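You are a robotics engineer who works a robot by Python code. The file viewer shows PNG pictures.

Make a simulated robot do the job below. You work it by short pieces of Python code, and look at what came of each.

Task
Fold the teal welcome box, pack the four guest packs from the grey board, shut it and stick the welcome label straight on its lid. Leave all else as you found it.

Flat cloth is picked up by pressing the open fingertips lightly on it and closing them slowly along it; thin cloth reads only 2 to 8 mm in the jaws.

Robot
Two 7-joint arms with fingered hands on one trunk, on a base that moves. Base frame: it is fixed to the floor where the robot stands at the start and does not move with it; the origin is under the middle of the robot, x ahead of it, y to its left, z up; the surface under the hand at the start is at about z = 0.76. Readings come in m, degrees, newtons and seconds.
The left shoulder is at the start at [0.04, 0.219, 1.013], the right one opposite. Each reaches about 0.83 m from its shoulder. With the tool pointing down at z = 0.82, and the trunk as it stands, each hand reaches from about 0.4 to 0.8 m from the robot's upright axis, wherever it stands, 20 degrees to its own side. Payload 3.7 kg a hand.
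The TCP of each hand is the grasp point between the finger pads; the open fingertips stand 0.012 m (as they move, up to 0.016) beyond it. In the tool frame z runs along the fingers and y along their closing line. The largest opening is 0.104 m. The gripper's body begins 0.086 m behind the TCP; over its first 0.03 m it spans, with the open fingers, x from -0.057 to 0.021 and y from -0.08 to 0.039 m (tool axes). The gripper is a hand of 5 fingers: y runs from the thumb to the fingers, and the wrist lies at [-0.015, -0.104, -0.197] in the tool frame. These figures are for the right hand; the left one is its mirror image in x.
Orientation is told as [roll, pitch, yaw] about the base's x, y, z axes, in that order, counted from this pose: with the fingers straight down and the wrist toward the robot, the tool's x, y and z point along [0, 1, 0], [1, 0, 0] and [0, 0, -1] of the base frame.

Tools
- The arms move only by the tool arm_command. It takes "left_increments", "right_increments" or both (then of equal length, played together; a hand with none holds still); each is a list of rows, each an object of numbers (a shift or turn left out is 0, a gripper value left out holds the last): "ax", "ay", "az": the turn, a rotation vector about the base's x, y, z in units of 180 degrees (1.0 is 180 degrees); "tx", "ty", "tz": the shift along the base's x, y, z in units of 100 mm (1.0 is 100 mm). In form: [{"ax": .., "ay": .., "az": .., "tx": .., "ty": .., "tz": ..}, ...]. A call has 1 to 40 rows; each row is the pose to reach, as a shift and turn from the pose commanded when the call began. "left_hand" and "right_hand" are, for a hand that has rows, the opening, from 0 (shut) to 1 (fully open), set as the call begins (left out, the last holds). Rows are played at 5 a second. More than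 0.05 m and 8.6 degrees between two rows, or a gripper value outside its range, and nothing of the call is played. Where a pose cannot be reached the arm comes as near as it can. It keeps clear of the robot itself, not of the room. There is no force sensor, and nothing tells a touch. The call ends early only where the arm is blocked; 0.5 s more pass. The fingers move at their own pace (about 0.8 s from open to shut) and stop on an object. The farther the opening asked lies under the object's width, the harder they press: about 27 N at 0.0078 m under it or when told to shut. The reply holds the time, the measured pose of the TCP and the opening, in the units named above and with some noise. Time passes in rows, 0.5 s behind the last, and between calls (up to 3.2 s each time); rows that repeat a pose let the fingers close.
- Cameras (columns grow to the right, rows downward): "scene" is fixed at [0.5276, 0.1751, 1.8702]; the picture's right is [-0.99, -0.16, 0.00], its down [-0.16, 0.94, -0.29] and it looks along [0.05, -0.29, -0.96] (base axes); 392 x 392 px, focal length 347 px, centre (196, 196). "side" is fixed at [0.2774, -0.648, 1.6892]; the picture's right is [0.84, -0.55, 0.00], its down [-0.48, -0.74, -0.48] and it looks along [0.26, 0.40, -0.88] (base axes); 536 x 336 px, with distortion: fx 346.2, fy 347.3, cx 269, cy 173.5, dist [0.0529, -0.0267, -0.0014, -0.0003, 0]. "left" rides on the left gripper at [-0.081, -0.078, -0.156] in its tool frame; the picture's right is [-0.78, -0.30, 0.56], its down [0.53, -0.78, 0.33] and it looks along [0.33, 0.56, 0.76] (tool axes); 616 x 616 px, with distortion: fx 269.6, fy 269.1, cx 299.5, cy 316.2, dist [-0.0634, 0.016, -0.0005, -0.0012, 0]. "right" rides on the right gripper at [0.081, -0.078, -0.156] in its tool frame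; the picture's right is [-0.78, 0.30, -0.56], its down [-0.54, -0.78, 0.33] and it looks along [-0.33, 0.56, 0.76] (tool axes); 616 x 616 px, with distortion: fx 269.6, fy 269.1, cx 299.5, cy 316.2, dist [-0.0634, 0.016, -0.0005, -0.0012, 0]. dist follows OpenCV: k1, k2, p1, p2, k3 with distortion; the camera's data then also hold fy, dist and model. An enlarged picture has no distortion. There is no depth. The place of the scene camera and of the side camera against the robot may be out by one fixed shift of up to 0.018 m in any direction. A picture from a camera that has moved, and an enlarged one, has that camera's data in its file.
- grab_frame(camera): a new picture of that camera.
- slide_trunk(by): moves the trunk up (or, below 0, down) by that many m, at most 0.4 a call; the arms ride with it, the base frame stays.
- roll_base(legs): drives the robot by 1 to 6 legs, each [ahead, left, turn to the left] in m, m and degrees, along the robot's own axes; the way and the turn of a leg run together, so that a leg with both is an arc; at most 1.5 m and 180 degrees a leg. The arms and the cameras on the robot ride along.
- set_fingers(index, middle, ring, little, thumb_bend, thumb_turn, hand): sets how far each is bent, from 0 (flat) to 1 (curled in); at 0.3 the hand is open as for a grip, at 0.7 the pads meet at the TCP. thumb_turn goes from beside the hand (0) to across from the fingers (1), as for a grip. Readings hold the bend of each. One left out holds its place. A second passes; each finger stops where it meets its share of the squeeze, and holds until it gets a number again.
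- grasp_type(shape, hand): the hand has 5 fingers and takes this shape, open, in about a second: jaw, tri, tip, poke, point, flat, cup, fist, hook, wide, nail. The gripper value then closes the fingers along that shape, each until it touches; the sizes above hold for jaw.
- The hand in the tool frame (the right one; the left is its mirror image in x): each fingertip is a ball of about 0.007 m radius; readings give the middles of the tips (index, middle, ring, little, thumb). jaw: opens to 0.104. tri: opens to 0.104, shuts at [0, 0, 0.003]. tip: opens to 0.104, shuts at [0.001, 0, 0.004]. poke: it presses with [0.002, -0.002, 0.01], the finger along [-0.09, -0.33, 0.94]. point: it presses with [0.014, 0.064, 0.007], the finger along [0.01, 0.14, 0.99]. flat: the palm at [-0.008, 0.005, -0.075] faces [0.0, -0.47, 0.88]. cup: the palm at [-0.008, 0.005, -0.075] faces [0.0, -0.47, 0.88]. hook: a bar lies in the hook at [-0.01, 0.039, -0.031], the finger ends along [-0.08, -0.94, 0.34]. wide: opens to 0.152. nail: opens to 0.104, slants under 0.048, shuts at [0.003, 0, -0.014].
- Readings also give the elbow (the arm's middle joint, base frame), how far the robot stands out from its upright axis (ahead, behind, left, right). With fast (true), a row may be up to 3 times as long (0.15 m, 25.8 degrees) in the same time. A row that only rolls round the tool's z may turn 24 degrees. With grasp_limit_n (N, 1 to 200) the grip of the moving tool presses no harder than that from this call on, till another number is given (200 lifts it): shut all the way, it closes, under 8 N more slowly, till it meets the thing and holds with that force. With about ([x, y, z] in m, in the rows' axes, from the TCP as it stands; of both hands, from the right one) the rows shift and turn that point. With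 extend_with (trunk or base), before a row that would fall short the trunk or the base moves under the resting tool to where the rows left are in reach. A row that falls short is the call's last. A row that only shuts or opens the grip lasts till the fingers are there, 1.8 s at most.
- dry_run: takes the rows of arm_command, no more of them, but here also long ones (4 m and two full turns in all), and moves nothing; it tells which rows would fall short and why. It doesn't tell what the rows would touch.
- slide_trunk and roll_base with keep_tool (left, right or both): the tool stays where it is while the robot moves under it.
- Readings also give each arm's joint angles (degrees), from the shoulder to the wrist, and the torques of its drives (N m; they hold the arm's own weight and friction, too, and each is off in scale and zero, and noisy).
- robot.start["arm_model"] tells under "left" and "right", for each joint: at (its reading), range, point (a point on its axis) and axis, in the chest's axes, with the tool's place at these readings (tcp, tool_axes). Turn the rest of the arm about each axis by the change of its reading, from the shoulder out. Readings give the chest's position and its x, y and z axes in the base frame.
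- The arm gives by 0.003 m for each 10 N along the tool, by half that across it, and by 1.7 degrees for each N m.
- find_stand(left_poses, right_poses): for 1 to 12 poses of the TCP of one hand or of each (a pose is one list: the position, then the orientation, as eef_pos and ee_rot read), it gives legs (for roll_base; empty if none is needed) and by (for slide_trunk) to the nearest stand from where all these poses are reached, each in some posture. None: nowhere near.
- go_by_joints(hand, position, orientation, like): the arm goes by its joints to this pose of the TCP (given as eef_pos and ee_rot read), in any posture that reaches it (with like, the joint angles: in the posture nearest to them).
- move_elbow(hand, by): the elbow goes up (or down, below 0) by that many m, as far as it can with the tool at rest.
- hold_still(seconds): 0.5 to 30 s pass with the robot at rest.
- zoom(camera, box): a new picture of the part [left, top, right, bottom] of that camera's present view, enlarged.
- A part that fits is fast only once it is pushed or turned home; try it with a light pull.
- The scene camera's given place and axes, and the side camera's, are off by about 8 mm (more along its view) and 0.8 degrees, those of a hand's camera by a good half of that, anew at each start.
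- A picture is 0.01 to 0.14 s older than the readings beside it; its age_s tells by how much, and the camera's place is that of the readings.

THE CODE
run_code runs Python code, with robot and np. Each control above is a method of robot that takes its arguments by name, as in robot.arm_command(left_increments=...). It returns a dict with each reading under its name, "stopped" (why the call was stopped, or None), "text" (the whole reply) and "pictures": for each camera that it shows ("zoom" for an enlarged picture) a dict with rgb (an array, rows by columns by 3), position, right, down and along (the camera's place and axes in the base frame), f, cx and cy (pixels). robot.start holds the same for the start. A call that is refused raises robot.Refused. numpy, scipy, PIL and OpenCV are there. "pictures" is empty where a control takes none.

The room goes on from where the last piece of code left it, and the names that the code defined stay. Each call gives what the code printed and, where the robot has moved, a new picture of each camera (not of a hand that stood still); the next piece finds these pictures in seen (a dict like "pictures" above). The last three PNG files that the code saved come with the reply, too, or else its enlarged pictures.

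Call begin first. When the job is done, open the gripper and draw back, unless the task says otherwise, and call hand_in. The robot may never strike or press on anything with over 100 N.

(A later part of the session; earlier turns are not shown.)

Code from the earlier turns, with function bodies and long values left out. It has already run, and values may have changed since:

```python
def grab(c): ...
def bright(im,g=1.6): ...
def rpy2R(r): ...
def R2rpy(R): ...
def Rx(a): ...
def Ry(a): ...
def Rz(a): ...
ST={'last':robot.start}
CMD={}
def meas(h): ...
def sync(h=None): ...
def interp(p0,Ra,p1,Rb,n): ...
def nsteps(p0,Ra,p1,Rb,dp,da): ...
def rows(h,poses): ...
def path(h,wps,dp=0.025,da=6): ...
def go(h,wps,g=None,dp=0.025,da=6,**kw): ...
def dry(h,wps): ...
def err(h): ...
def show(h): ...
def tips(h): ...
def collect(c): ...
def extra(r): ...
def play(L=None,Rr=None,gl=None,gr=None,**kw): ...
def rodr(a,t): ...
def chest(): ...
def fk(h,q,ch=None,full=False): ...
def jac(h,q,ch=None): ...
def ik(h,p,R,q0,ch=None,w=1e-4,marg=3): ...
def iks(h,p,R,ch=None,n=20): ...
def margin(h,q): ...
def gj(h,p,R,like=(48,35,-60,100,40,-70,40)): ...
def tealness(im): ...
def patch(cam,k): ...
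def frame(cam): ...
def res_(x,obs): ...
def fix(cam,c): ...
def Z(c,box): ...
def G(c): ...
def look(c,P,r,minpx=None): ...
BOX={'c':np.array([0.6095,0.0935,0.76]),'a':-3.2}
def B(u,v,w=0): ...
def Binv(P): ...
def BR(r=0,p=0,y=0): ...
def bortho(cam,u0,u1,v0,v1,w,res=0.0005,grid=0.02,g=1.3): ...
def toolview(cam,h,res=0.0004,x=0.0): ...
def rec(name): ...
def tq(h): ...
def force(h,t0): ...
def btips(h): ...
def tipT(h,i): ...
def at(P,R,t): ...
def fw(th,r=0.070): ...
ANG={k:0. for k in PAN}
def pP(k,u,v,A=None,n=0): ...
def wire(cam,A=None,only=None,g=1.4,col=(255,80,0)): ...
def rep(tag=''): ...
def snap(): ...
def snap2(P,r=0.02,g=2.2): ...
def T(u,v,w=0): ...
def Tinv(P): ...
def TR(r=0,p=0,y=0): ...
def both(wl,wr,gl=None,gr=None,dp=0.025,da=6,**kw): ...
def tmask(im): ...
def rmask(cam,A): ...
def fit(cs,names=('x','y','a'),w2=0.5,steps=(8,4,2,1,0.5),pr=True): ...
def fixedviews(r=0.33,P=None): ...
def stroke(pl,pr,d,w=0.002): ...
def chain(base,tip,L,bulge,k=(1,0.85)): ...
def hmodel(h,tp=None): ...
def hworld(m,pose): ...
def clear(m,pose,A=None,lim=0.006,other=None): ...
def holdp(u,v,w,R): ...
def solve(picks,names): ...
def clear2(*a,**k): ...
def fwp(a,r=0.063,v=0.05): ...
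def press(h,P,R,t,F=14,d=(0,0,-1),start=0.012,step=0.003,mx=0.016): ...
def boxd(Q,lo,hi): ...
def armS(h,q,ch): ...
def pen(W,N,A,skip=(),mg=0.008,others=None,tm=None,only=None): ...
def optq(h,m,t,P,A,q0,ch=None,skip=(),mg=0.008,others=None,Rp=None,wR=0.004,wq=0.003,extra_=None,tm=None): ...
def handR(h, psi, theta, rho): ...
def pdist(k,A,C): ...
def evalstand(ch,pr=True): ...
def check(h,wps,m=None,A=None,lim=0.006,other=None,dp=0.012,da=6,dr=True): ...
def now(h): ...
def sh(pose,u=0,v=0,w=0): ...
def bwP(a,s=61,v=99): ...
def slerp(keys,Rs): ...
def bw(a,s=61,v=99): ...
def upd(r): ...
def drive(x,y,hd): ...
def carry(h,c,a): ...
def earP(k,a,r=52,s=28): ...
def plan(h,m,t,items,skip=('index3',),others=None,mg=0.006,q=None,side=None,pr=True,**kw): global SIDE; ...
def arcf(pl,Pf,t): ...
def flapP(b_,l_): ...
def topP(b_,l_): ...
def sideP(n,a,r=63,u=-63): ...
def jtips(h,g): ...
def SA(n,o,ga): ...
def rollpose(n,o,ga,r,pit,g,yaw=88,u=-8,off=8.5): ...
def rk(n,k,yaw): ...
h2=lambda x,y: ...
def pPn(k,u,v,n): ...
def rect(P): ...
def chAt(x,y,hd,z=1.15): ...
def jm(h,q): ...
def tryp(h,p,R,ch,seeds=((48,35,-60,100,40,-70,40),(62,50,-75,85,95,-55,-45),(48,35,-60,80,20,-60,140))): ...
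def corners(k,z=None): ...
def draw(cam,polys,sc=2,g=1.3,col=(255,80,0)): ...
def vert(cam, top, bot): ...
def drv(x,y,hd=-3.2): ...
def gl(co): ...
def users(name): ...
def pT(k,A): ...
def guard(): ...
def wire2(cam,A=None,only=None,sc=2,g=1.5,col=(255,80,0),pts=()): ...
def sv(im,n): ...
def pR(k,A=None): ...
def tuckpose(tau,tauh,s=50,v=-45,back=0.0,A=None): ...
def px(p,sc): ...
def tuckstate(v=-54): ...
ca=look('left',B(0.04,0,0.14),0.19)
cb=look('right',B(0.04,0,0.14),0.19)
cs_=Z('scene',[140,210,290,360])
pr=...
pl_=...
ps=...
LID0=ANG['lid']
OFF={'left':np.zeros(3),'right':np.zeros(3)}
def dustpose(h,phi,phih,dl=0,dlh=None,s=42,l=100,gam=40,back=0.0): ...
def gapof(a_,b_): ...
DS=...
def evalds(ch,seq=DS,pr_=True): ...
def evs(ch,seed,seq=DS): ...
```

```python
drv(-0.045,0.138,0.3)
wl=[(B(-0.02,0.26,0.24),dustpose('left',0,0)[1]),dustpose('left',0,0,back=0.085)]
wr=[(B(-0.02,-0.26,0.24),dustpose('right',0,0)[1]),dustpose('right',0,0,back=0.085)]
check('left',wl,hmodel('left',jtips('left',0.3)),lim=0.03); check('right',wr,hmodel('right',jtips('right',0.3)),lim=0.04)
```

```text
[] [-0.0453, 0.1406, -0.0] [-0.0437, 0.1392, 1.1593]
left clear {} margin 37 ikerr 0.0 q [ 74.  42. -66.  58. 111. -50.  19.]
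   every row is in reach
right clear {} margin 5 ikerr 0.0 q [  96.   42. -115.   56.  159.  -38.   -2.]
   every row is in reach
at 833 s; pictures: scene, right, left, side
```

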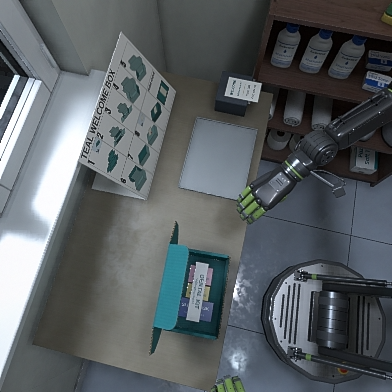

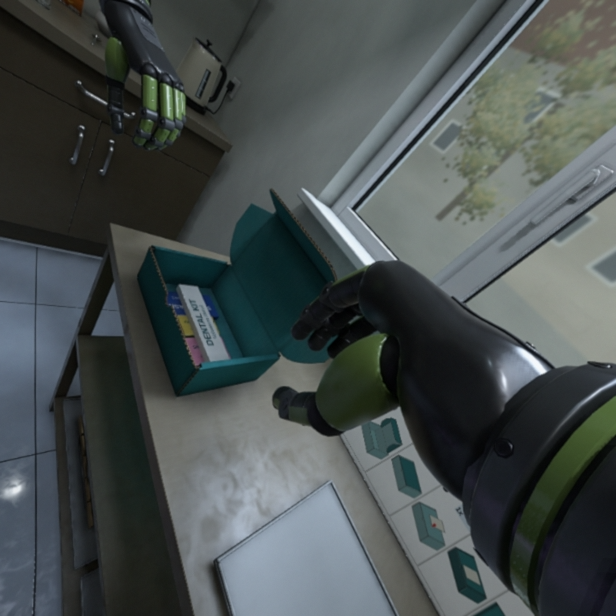

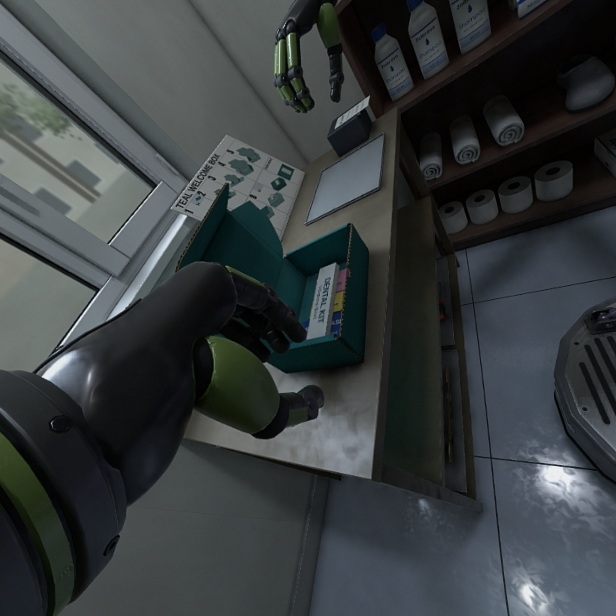

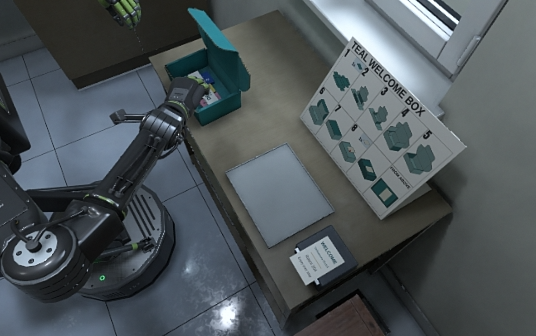

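```python
print(ST['last']['left_elbow'],ST['last']['right_elbow'],ST['last']['left_joint angles'],ST['last']['right_joint angles'])
upd(robot.move_elbow(hand='right',by=-0.17)); upd(robot.move_elbow(hand='left',by=-0.07))
upd(robot.hold_still(seconds=0.5)); sync('left'); sync('right')
print(ST['last']['left_elbow'],ST['last']['right_elbow'],ST['last']['left_joint angles'],ST['last']['right_joint angles'])
both(wl,wr,gl=0.3,gr=0.3)
print(ST['last']['left_elbow'],ST['last']['right_elbow'],ST['last']['left_joint angles'],ST['last']['right_joint angles'],err('left'),err('right'))
ca=look('left',pP('dL',240,140),0.11); cb=look('right',pP('dR',240,-140),0.11)
sv(wire2(ca,sc=1.6),'a'); sv(wire2(cb,sc=1.6),'b')
```

```text
[0.1078, 0.6504, 1.1043] [0.0783, -0.3851, 1.1903] [58.3, 69.5, -59.9, 108.6, 111.4, -50.2, -41.4] [118.1, 77.3, -126.8, 119.6, 113.5, -18.4, -25.6]
[0.11, 0.6259, 1.0326] [0.0774, -0.3526, 1.0233] [35.8, 59.1, -27.9, 108.7, 98.9, -65.0, -36.6] [23.6, 61.1, -13.1, 119.6, 86.6, -52.9, -15.2]
[0.2402, 0.5327, 1.0444] [0.2412, -0.2428, 1.0377] [61.6, 34.9, -36.2, 58.9, 87.4, -62.1, 21.9] [60.0, 32.7, -28.8, 57.6, 82.9, -66.5, 20.1] (array([ 1.666 , -1.8157, -1.0525]), array([ 0.1005, -0.1102,  0.0593])) (array([-0.5325, -2.8992,  0.0475]), array([0.099 , 0.09  , 0.2591]))
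at 842 s; pictures: scene, right, left, side, a.png, b.png
```

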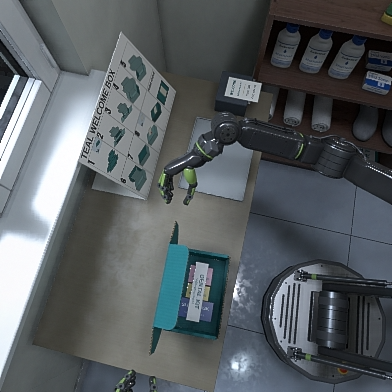

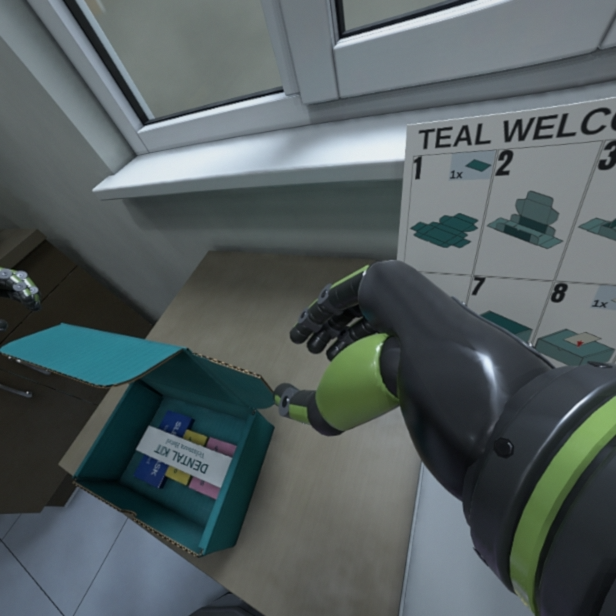

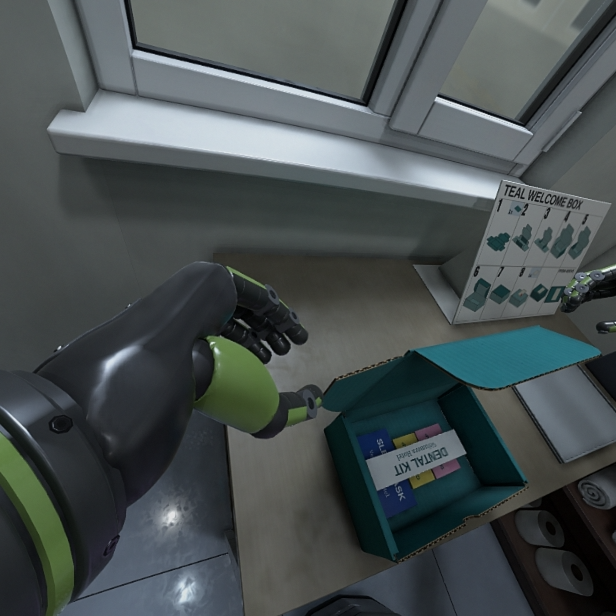

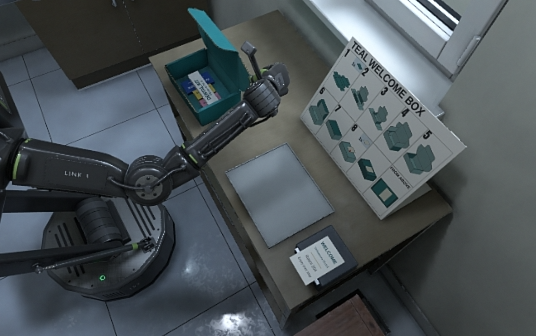

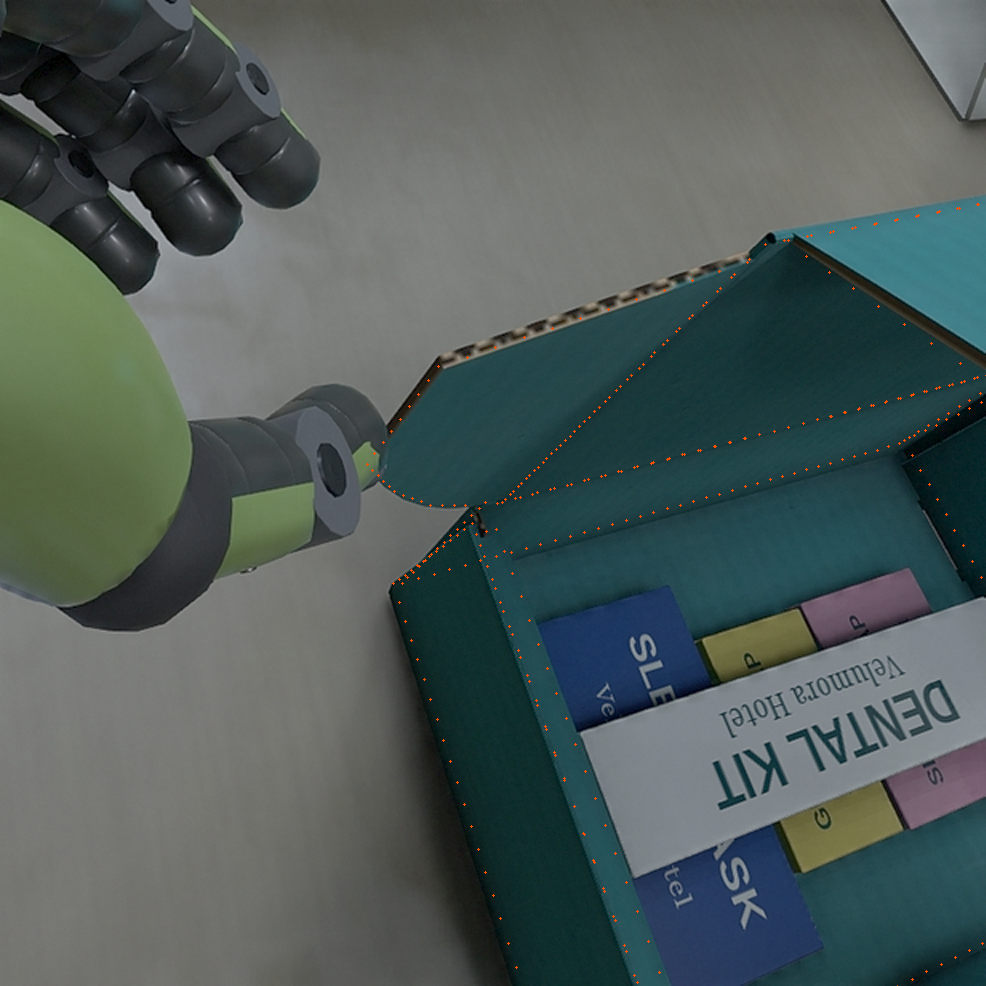

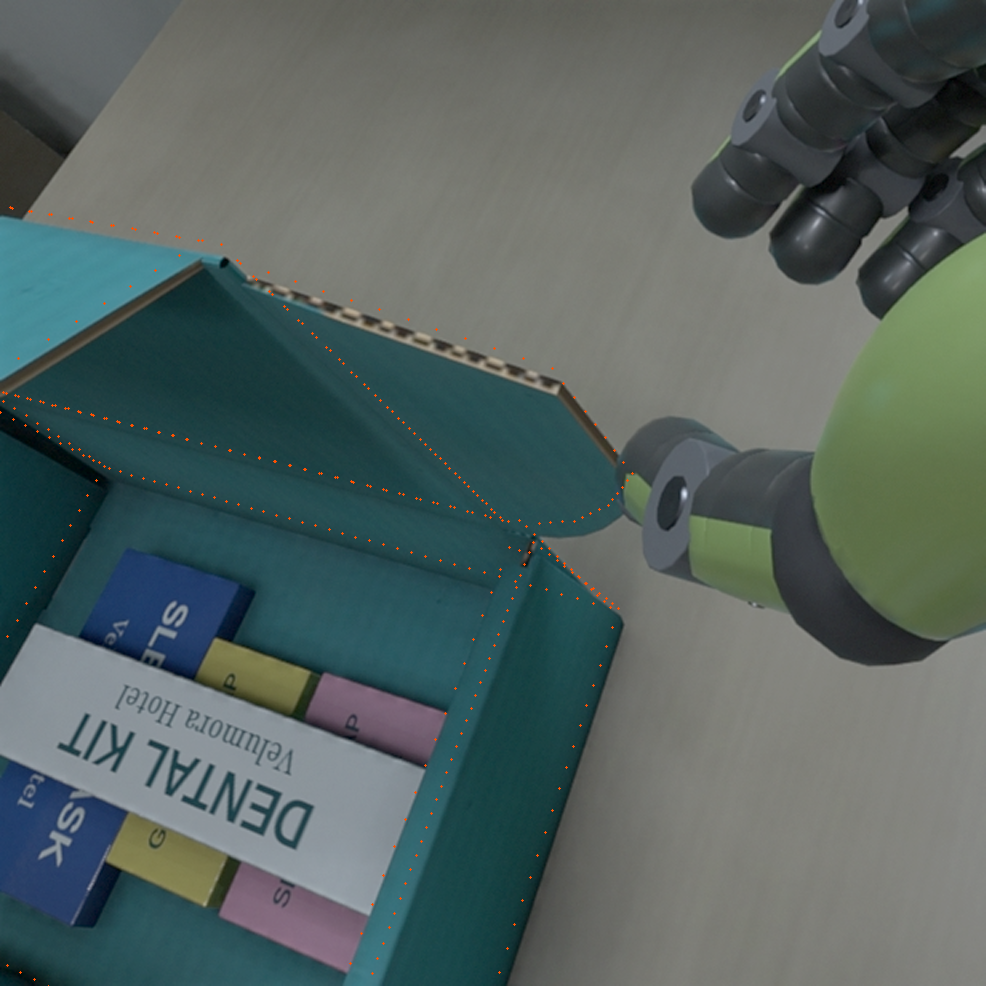

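```python
sync('left'); sync('right')
OFF['right']=np.array([-0.0035,0,0])
def dp_(h,*a_,**k_):
    p_,R_=dustpose(h,*a_,**k_); return (p_+R_[:,1]*0.002,R_)
both([dp_('left',0,0,back=0.04),dp_('left',0,0)],[dp_('right',0,0,back=0.04),dp_('right',0,0)],dp=0.012)
print(err('left'),err('right'))
ca=look('left',pP('dL',240,140),0.08); cb=look('right',pP('dR',240,-140),0.08); cs_=Z('scene',[130,200,290,360])
sv(wire2(ca,sc=1.4),'a'); sv(wire2(cb,sc=1.4),'b'); sv(wire2(cs_,sc=2.5),'c')
```

```text
(array([-1.7869,  1.8076,  1.7906]), array([ 0.1005, -0.1102,  0.0593])) (array([-0.0267,  1.2988, -0.2094]), array([-0.2998,  0.1883, -0.3123]))
at 845 s; pictures: scene, right, left, side, a.png, b.png, c.png
```

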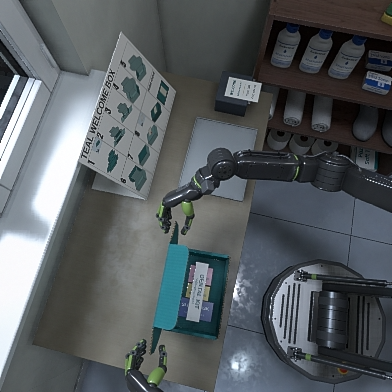

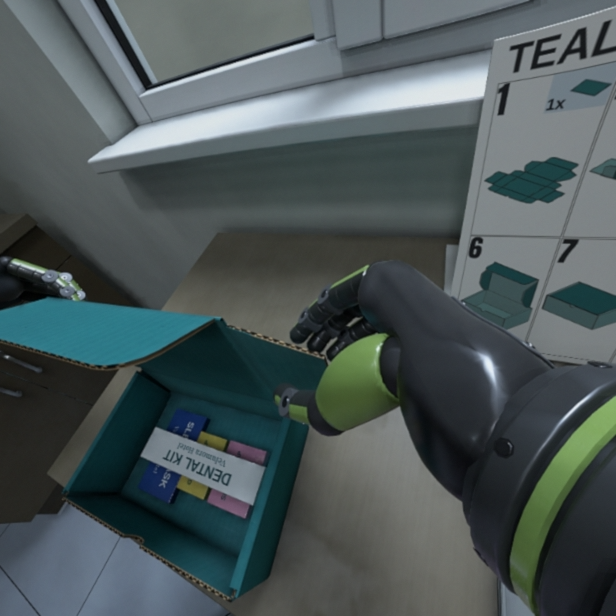

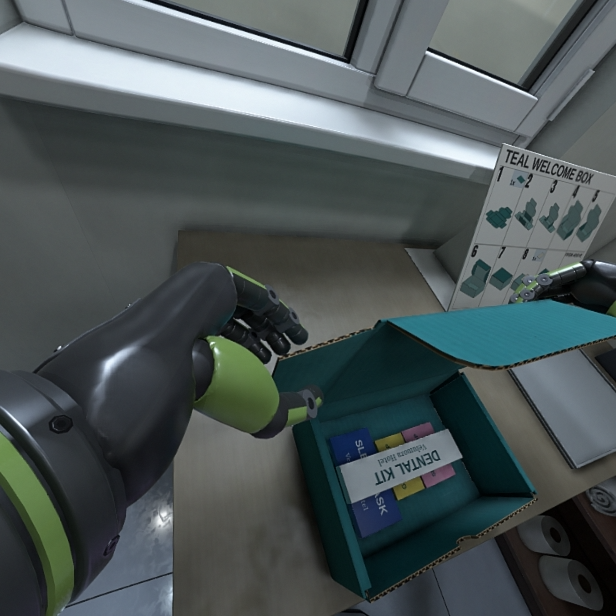

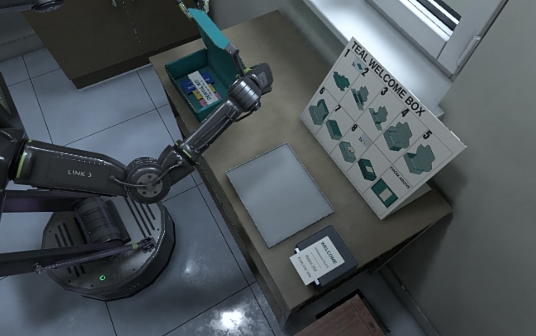

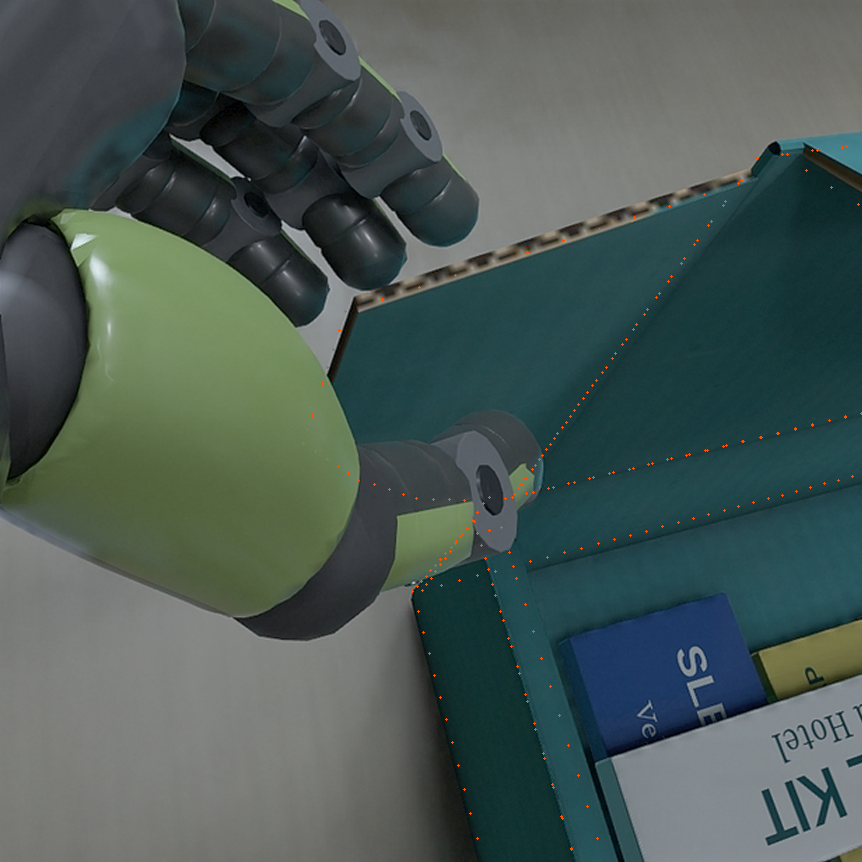

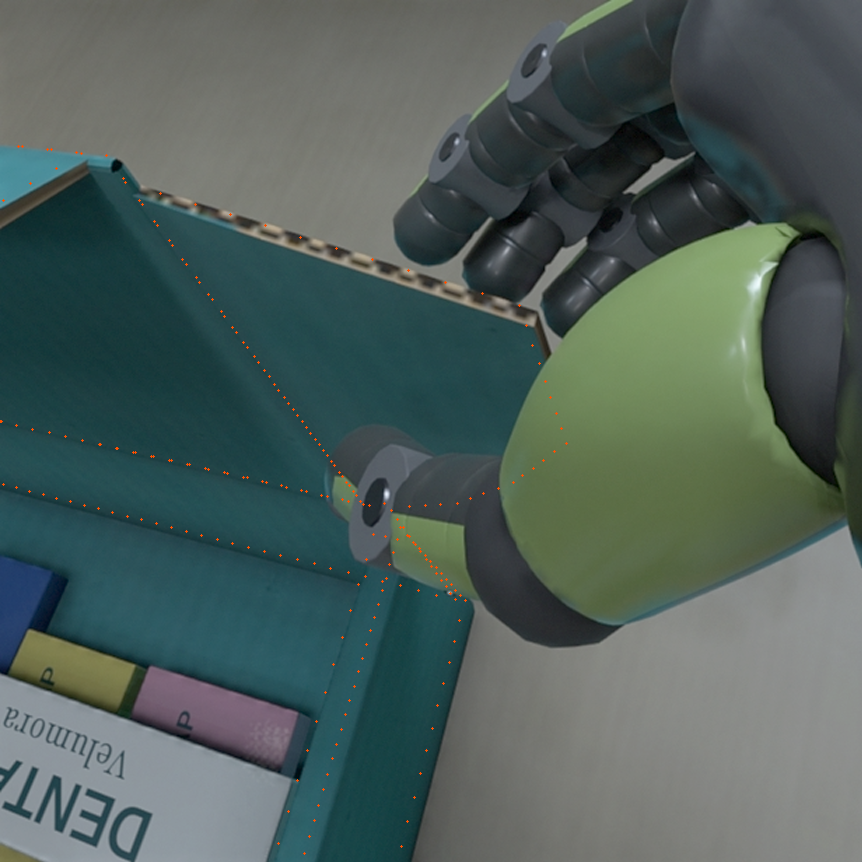

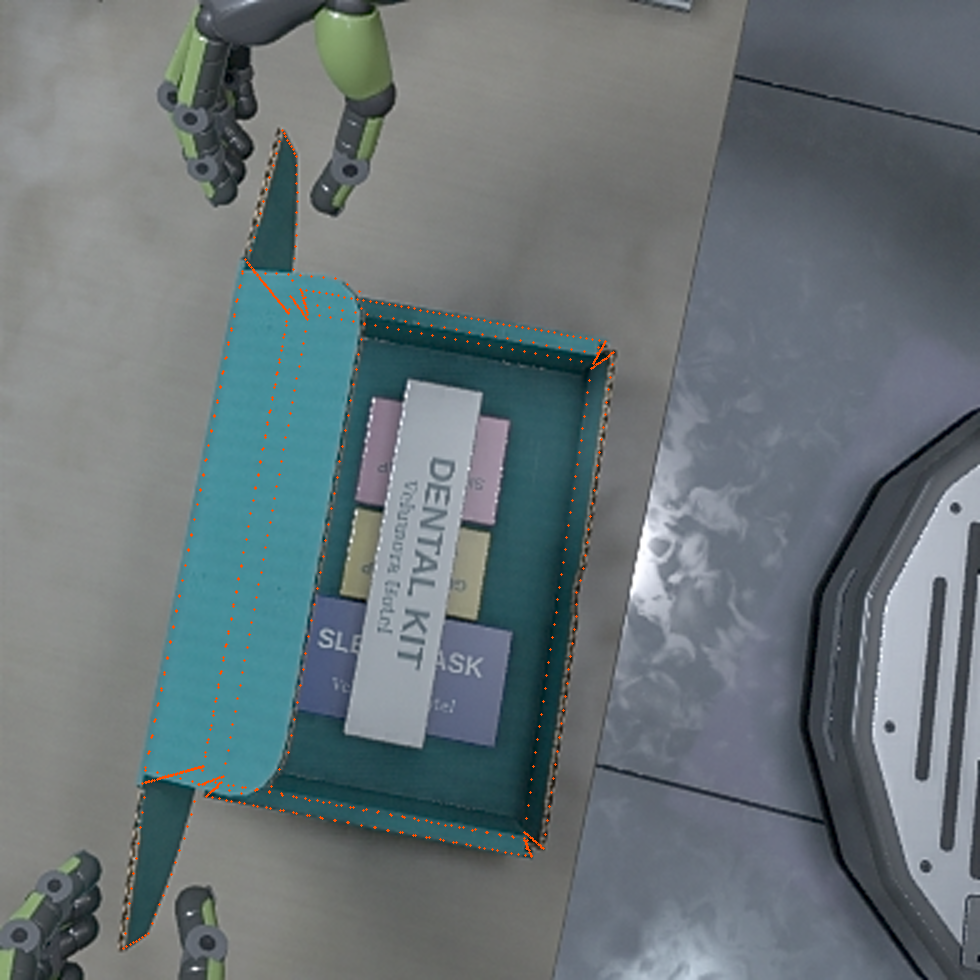

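```python
both([(None,None)]*3,[(None,None)]*3,gl=0.0,gr=0.0,grasp_limit_n=24)
print(ST['last']['left_fingertips']); print(ST['last']['right_fingertips'])
tL=tq('left'); tR=tq('right')
def dq(h,d_,ex=0.0):
    return sh(dp_(h,*d_),0,-ex if h=='left' else ex,0)
def pinchpt(h):
    pm,Rm=meas(h); t_=np.array(ST['last'][h+'_fingertips']); return Binv(pm+Rm@((t_[0]*0.65+t_[1]*0.35)/2+t_[4]/2)-OFF[h])*1000
def dstate():
    a_,b_=pinchpt('left'),pinchpt('right'); D=a_[1]-b_[1]
    return np.round(a_,1),np.round(b_,1),'D %.1f phi %.0f'%(D,np.degrees(np.arccos(np.clip((D-210)/(D0-210),-1,1))))
D0=pinchpt('left')[1]-pinchpt('right')[1]; print(dstate())
for d_,ex in (((8,22),0.003),((20,35),0.006),((35,45),0.006)):
    both([dq('left',d_,ex)],[dq('right',d_,ex)],dp=0.004,da=3)
    FL,FR=force('left',tL),force('right',tR); print(d_,dstate(),np.round(FL,1),np.round(FR,1))
    if max(np.linalg.norm(FL),np.linalg.norm(FR))>28: break
A_={'dL':35,'dR':35}
ca=look('left',pP('dL',240,140,A_),0.11); cb=look('right',pP('dR',240,-140,A_),0.11); cs_=Z('scene',[130,200,290,360])
sv(wire2(ca,A_,sc=1.4),'a'); sv(wire2(cb,A_,sc=1.4),'b'); sv(wire2(cs_,A_,sc=2.5),'c')
```

```text
[[-0.0063, 0.0029, 0.0039], [0.011, 0.0028, 0.0034], [0.0267, 0.0011, -0.0002], [0.0431, 0.0021, -0.0121], [-0.0011, -0.0076, 0.0014]]
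[[0.0054, 0.0036, 0.0037], [-0.0107, 0.0034, 0.0029], [-0.0274, 0.0011, 0.0007], [-0.042, 0.0008, -0.0116], [0.0007, -0.0084, 0.0022]]
(array([ 84.2, 148.5, 175.7]), array([  85.4, -145.5,  173.3]), 'D 294.0 phi 0')
(8, 22) (array([ 78.9, 146.4, 175.8]), array([  78.7, -141.2,  175.2]), 'D 287.6 phi 23') [-5.6  4.6  3.4] [ 0.8 -2.3  0.6]
(20, 35) (array([ 69.2, 141.2, 176.6]), array([  69.4, -136.9,  175.5]), 'D 278.1 phi 36') [-5.2  4.8  5.4] [-3.3 -4.6  5. ]
(35, 45) (array([ 60.5, 134.9, 176.9]), array([  61. , -133.3,  175.1]), 'D 268.1 phi 46') [-1.8  4.4  4.5] [ 0.1 -4.4  7. ]
at 852 s; pictures: scene, right, left, side, a.png, b.png, c.png
```

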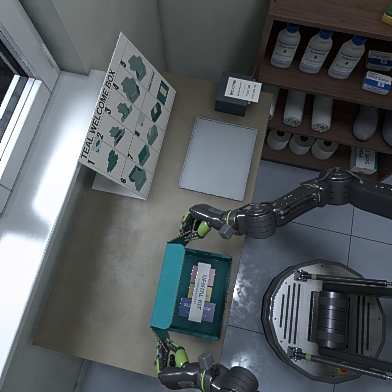

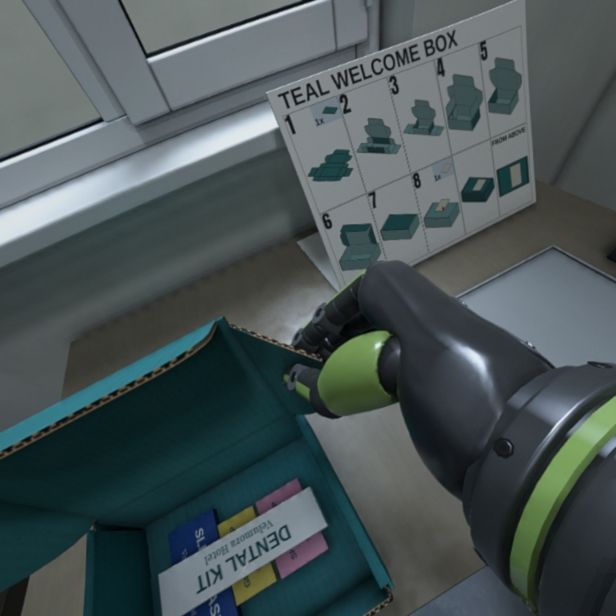

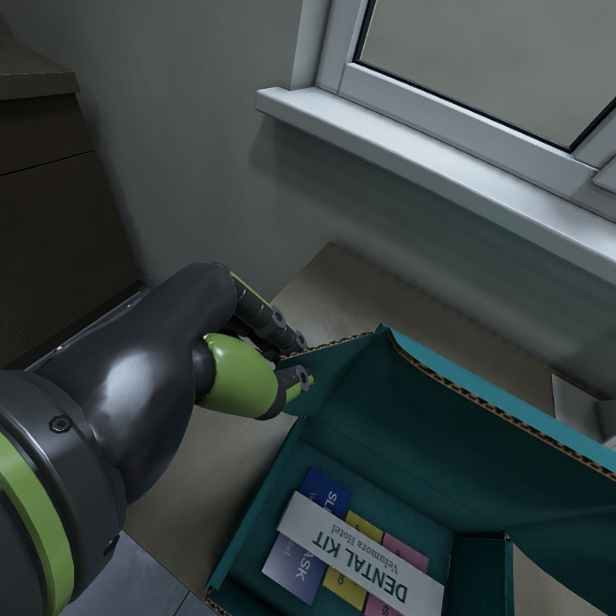

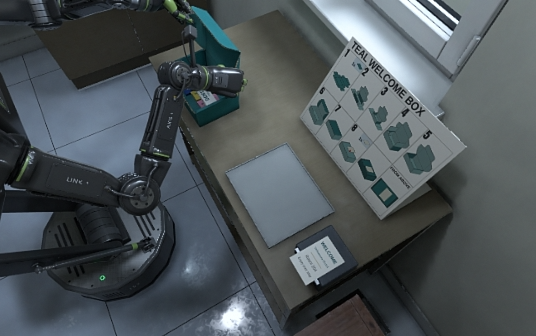

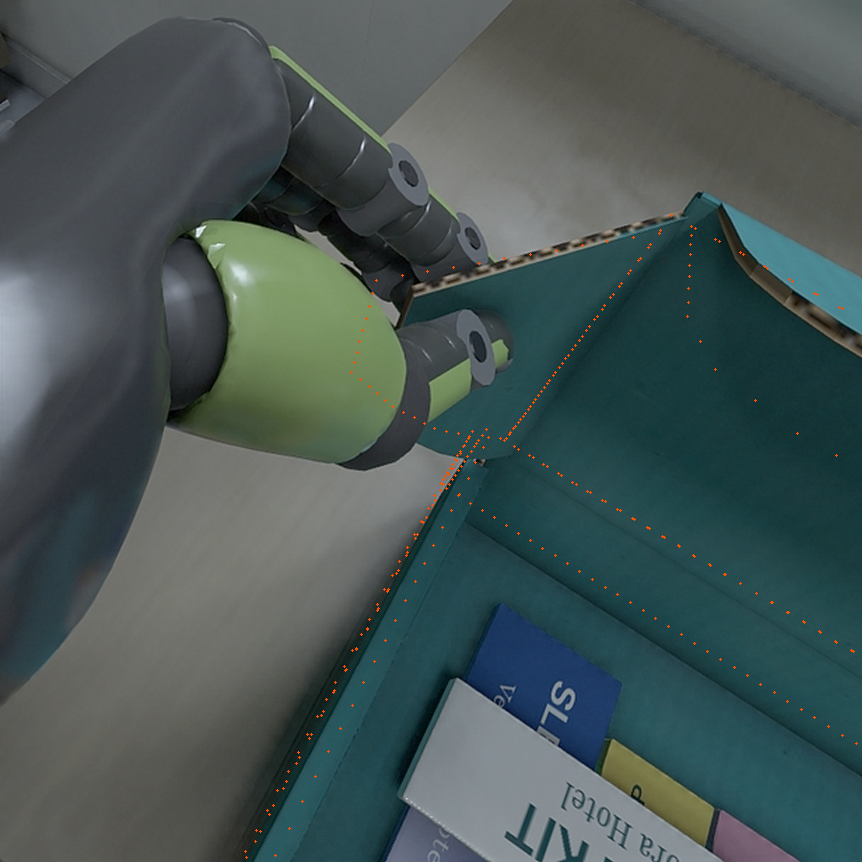

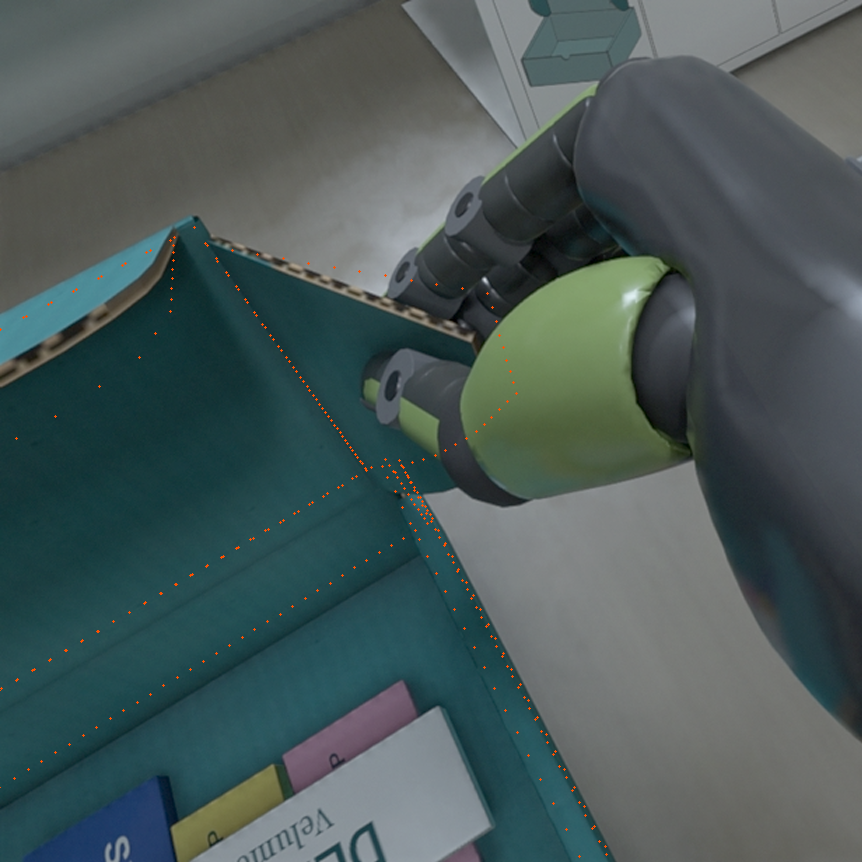

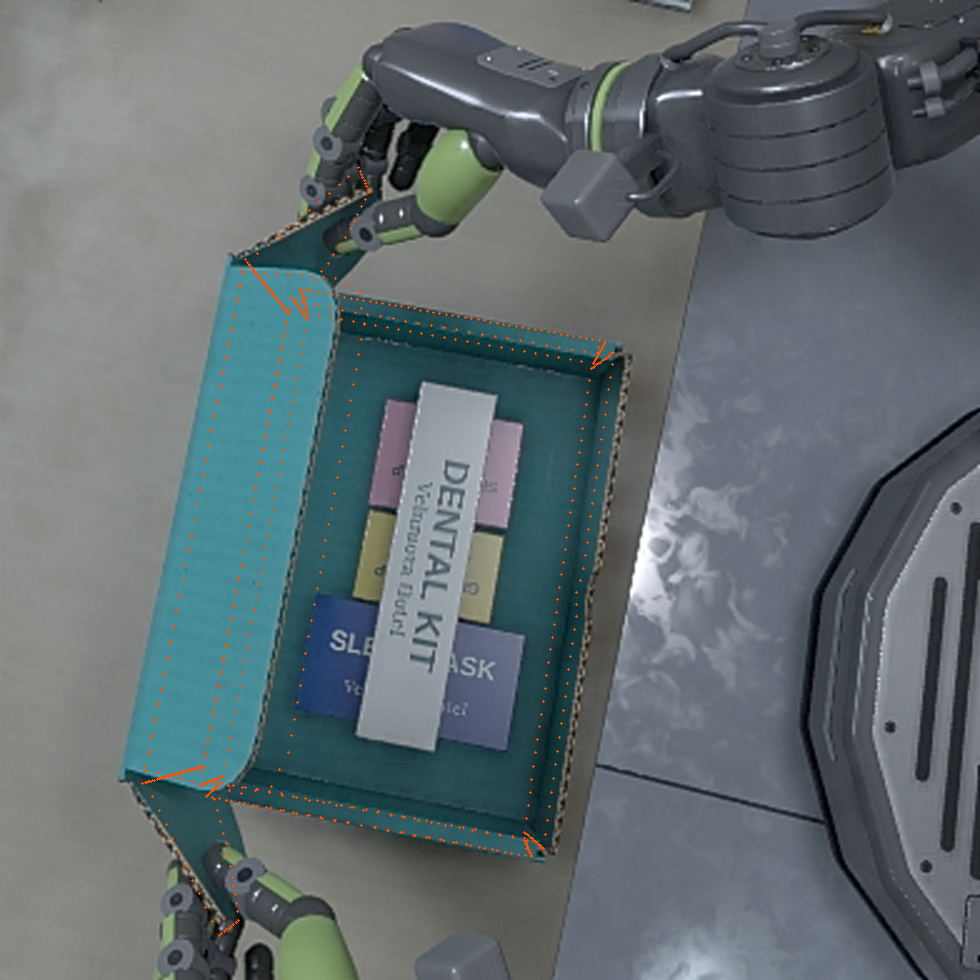

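```python
ANG['dL']=ANG['dR']=46
ps=[(cs_,'front',(-147.5,-113),px((629,356),2.5)),(cs_,'front',(-147.5,113),px((553,850),2.5)),(cs_,'lid',(292,-105),px((232,258),2.5)),(cs_,'lid',(292,105),px((121,778),2.5)),
(cs_,'dR',(263,-169),px((371,190),2.5)),(cs_,'dL',(263,169),px((228,932),2.5)),(cs_,'oR',(-73,-190),px((620,344),2.5)),(cs_,'oL',(-73,190),px((545,861),2.5)),
(ca,'lid',(292,105),px((701,195),1.4)),(ca,'dL',(263,169),px((412,291),1.4)),(ca,'oL',(73,190),px((470,461),1.4)),
(cb,'lid',(292,-105),px((195,219),1.4)),(cb,'dR',(263,-169),px((476,338),1.4)),(cb,'oR',(73,-190),px((420,494),1.4))]
solve(ps,['x','y','a','lid','dL','dR'])
def onflap(h):
    k_='dL' if h=='left' else 'dR'; R,t=pT(k_,ANG); q_=(pinchpt(h)/1000-t)@R*1000
    return 'l %.1f s %.1f n %.1f'%(q_[0]-147.5,abs(q_[1])-105,q_[2])
print(onflap('left'),onflap('right'))
sv(wire2(ca,sc=1.4),'a'); sv(wire2(cb,sc=1.4),'b'); sv(wire2(cs_,sc=2.5),'c')
```

```text
box in T [-85.9  40.    0. ] rot 2.86 {'lid': -6.8, 'dL': 44.0, 'dR': 49.2} res mm [2.1 2.6 1.7 1.6 1.3 6.1 0.6 1.5 4.  2.3 3.5 1.7 2.2 3.1]
l 99.3 s 42.9 n -0.3 l 98.3 s 37.2 n -3.7
at 852 s; pictures: a.png, b.png, c.png
```

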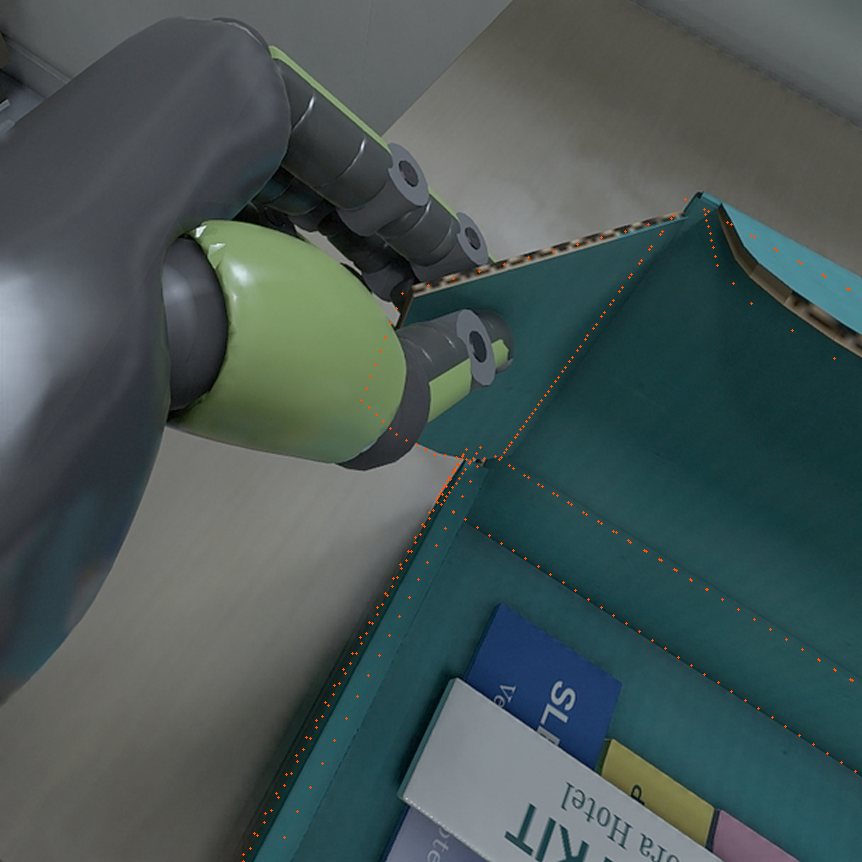

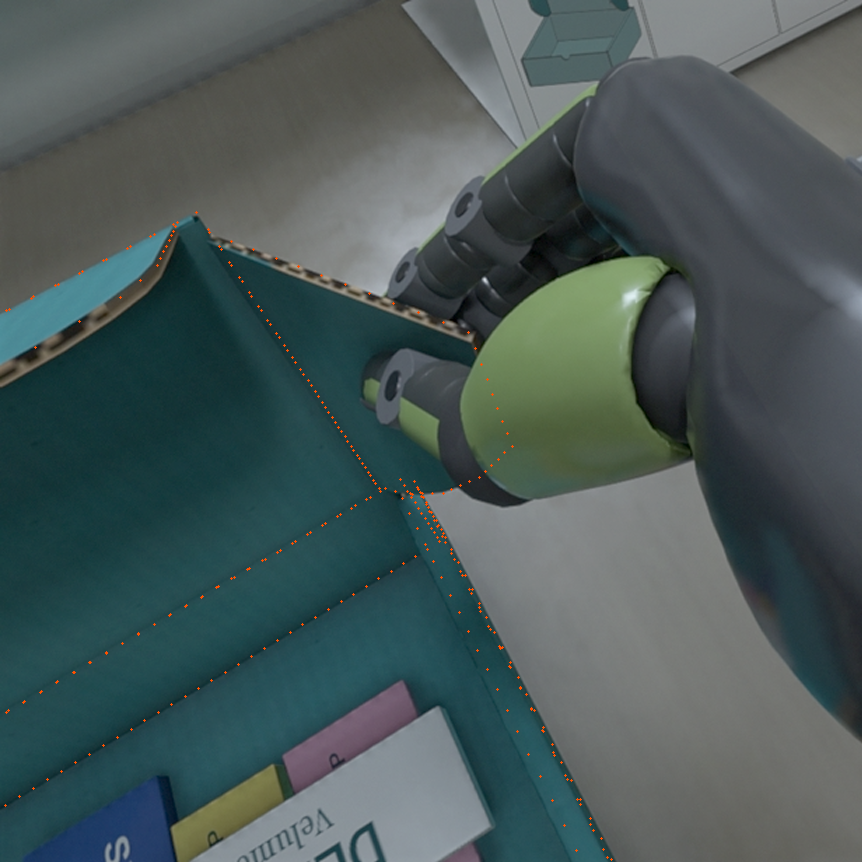

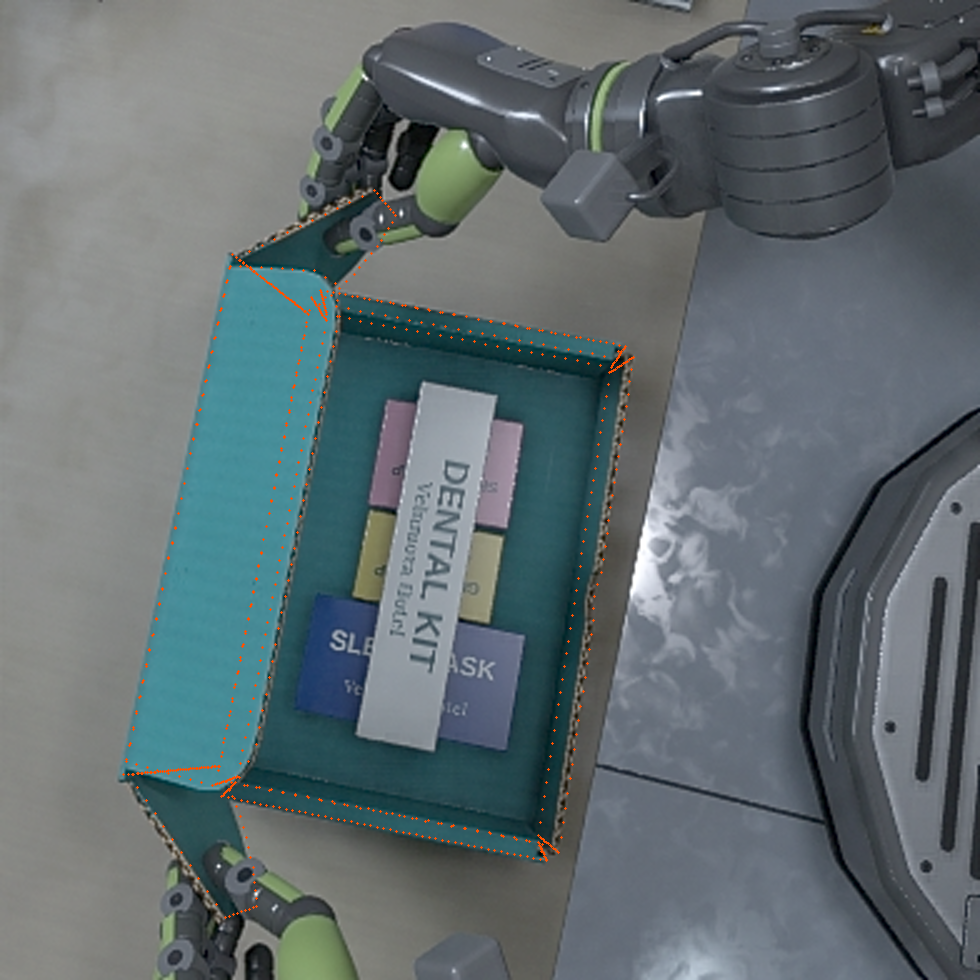

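```python
LID0=-6.0; OFF['right']=np.array([-0.001,0,0])
SS={'left':dict(s=42.5,l=99.5),'right':dict(s=40.5,l=98.5)}
def dq(h,d_,ex=0.0,dw=0.0):
    return sh(dp_(h,*d_,**SS[h]),0,-ex if h=='left' else ex,dw)
print(Binv(dq('left',(46,45,0,6))[0])-Binv(CMD['left'][0]),Binv(dq('right',(46,45,0,6))[0])-Binv(CMD['right'][0]))
for d_,ex in (((60,53,0,6),0.002),((78,59,1,6),0.002),((93,63,2,6),0.002)):
    both([dq('left',d_,ex)],[dq('right',d_,ex)],dp=0.004,da=3)
    FL,FR=force('left',tL),force('right',tR); print(d_,dstate(),np.round(FL,1),np.round(FR,1),np.round(err('left')[0],1),np.round(err('right')[0],1))
    if max(np.linalg.norm(FL),np.linalg.norm(FR))>28: break
print(ST['last']['left_joint angles'],ST['last']['right_joint angles'])
ANG['dL']=ANG['dR']=92; ANG['lid']=-4
ca=look('left',B(0.05,0.105,0.11),0.10); cb=look('right',B(0.05,-0.105,0.11),0.10); cs_=Z('scene',[130,200,290,360])
sv(wire2(ca,sc=1.6,g=1.8),'a'); sv(wire2(cb,sc=1.6,g=1.8),'b'); sv(wire2(cs_,sc=2.5),'c')
```

```text
[-0.0036 -0.0001  0.0017] [-0.0031 -0.0009  0.0005]
(60, 53, 0, 6) (array([ 57.6, 127.5, 178.1]), array([  59.8, -122.7,  175.7]), 'D 250.2 phi 61') [-1.1  7.9  2.8] [ 0.3 -7.6  4.4] [-1.1  3.3  0.3] [ 0.4  0.5 -0.5]
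(78, 59, 1, 6) (array([ 50.3, 115.4, 179.2]), array([  54.1, -113.3,  176.1]), 'D 228.7 phi 77') [-1.5 10.9  2. ] [  3.1 -11.6   3.3] [-1.6  4.1 -0.2] [ 0.6 -1.9 -0.6]
(93, 63, 2, 6) (array([ 49.9, 107.4, 179.1]), array([  51.6, -105.1,  176.5]), 'D 212.6 phi 88') [ 0.  16.   2.2] [  1.7 -17.4   4.9] [-0.8  6.6 -0.2] [-0.2 -4.2  0.2]
[45.4, 17.5, -47.8, 99.7, -5.3, -92.6, 122.5] [41.1, 12.9, -41.4, 99.2, -11.8, -92.2, 116.8]
at 856 s; pictures: scene, right, left, side, a.png, b.png, c.png
```

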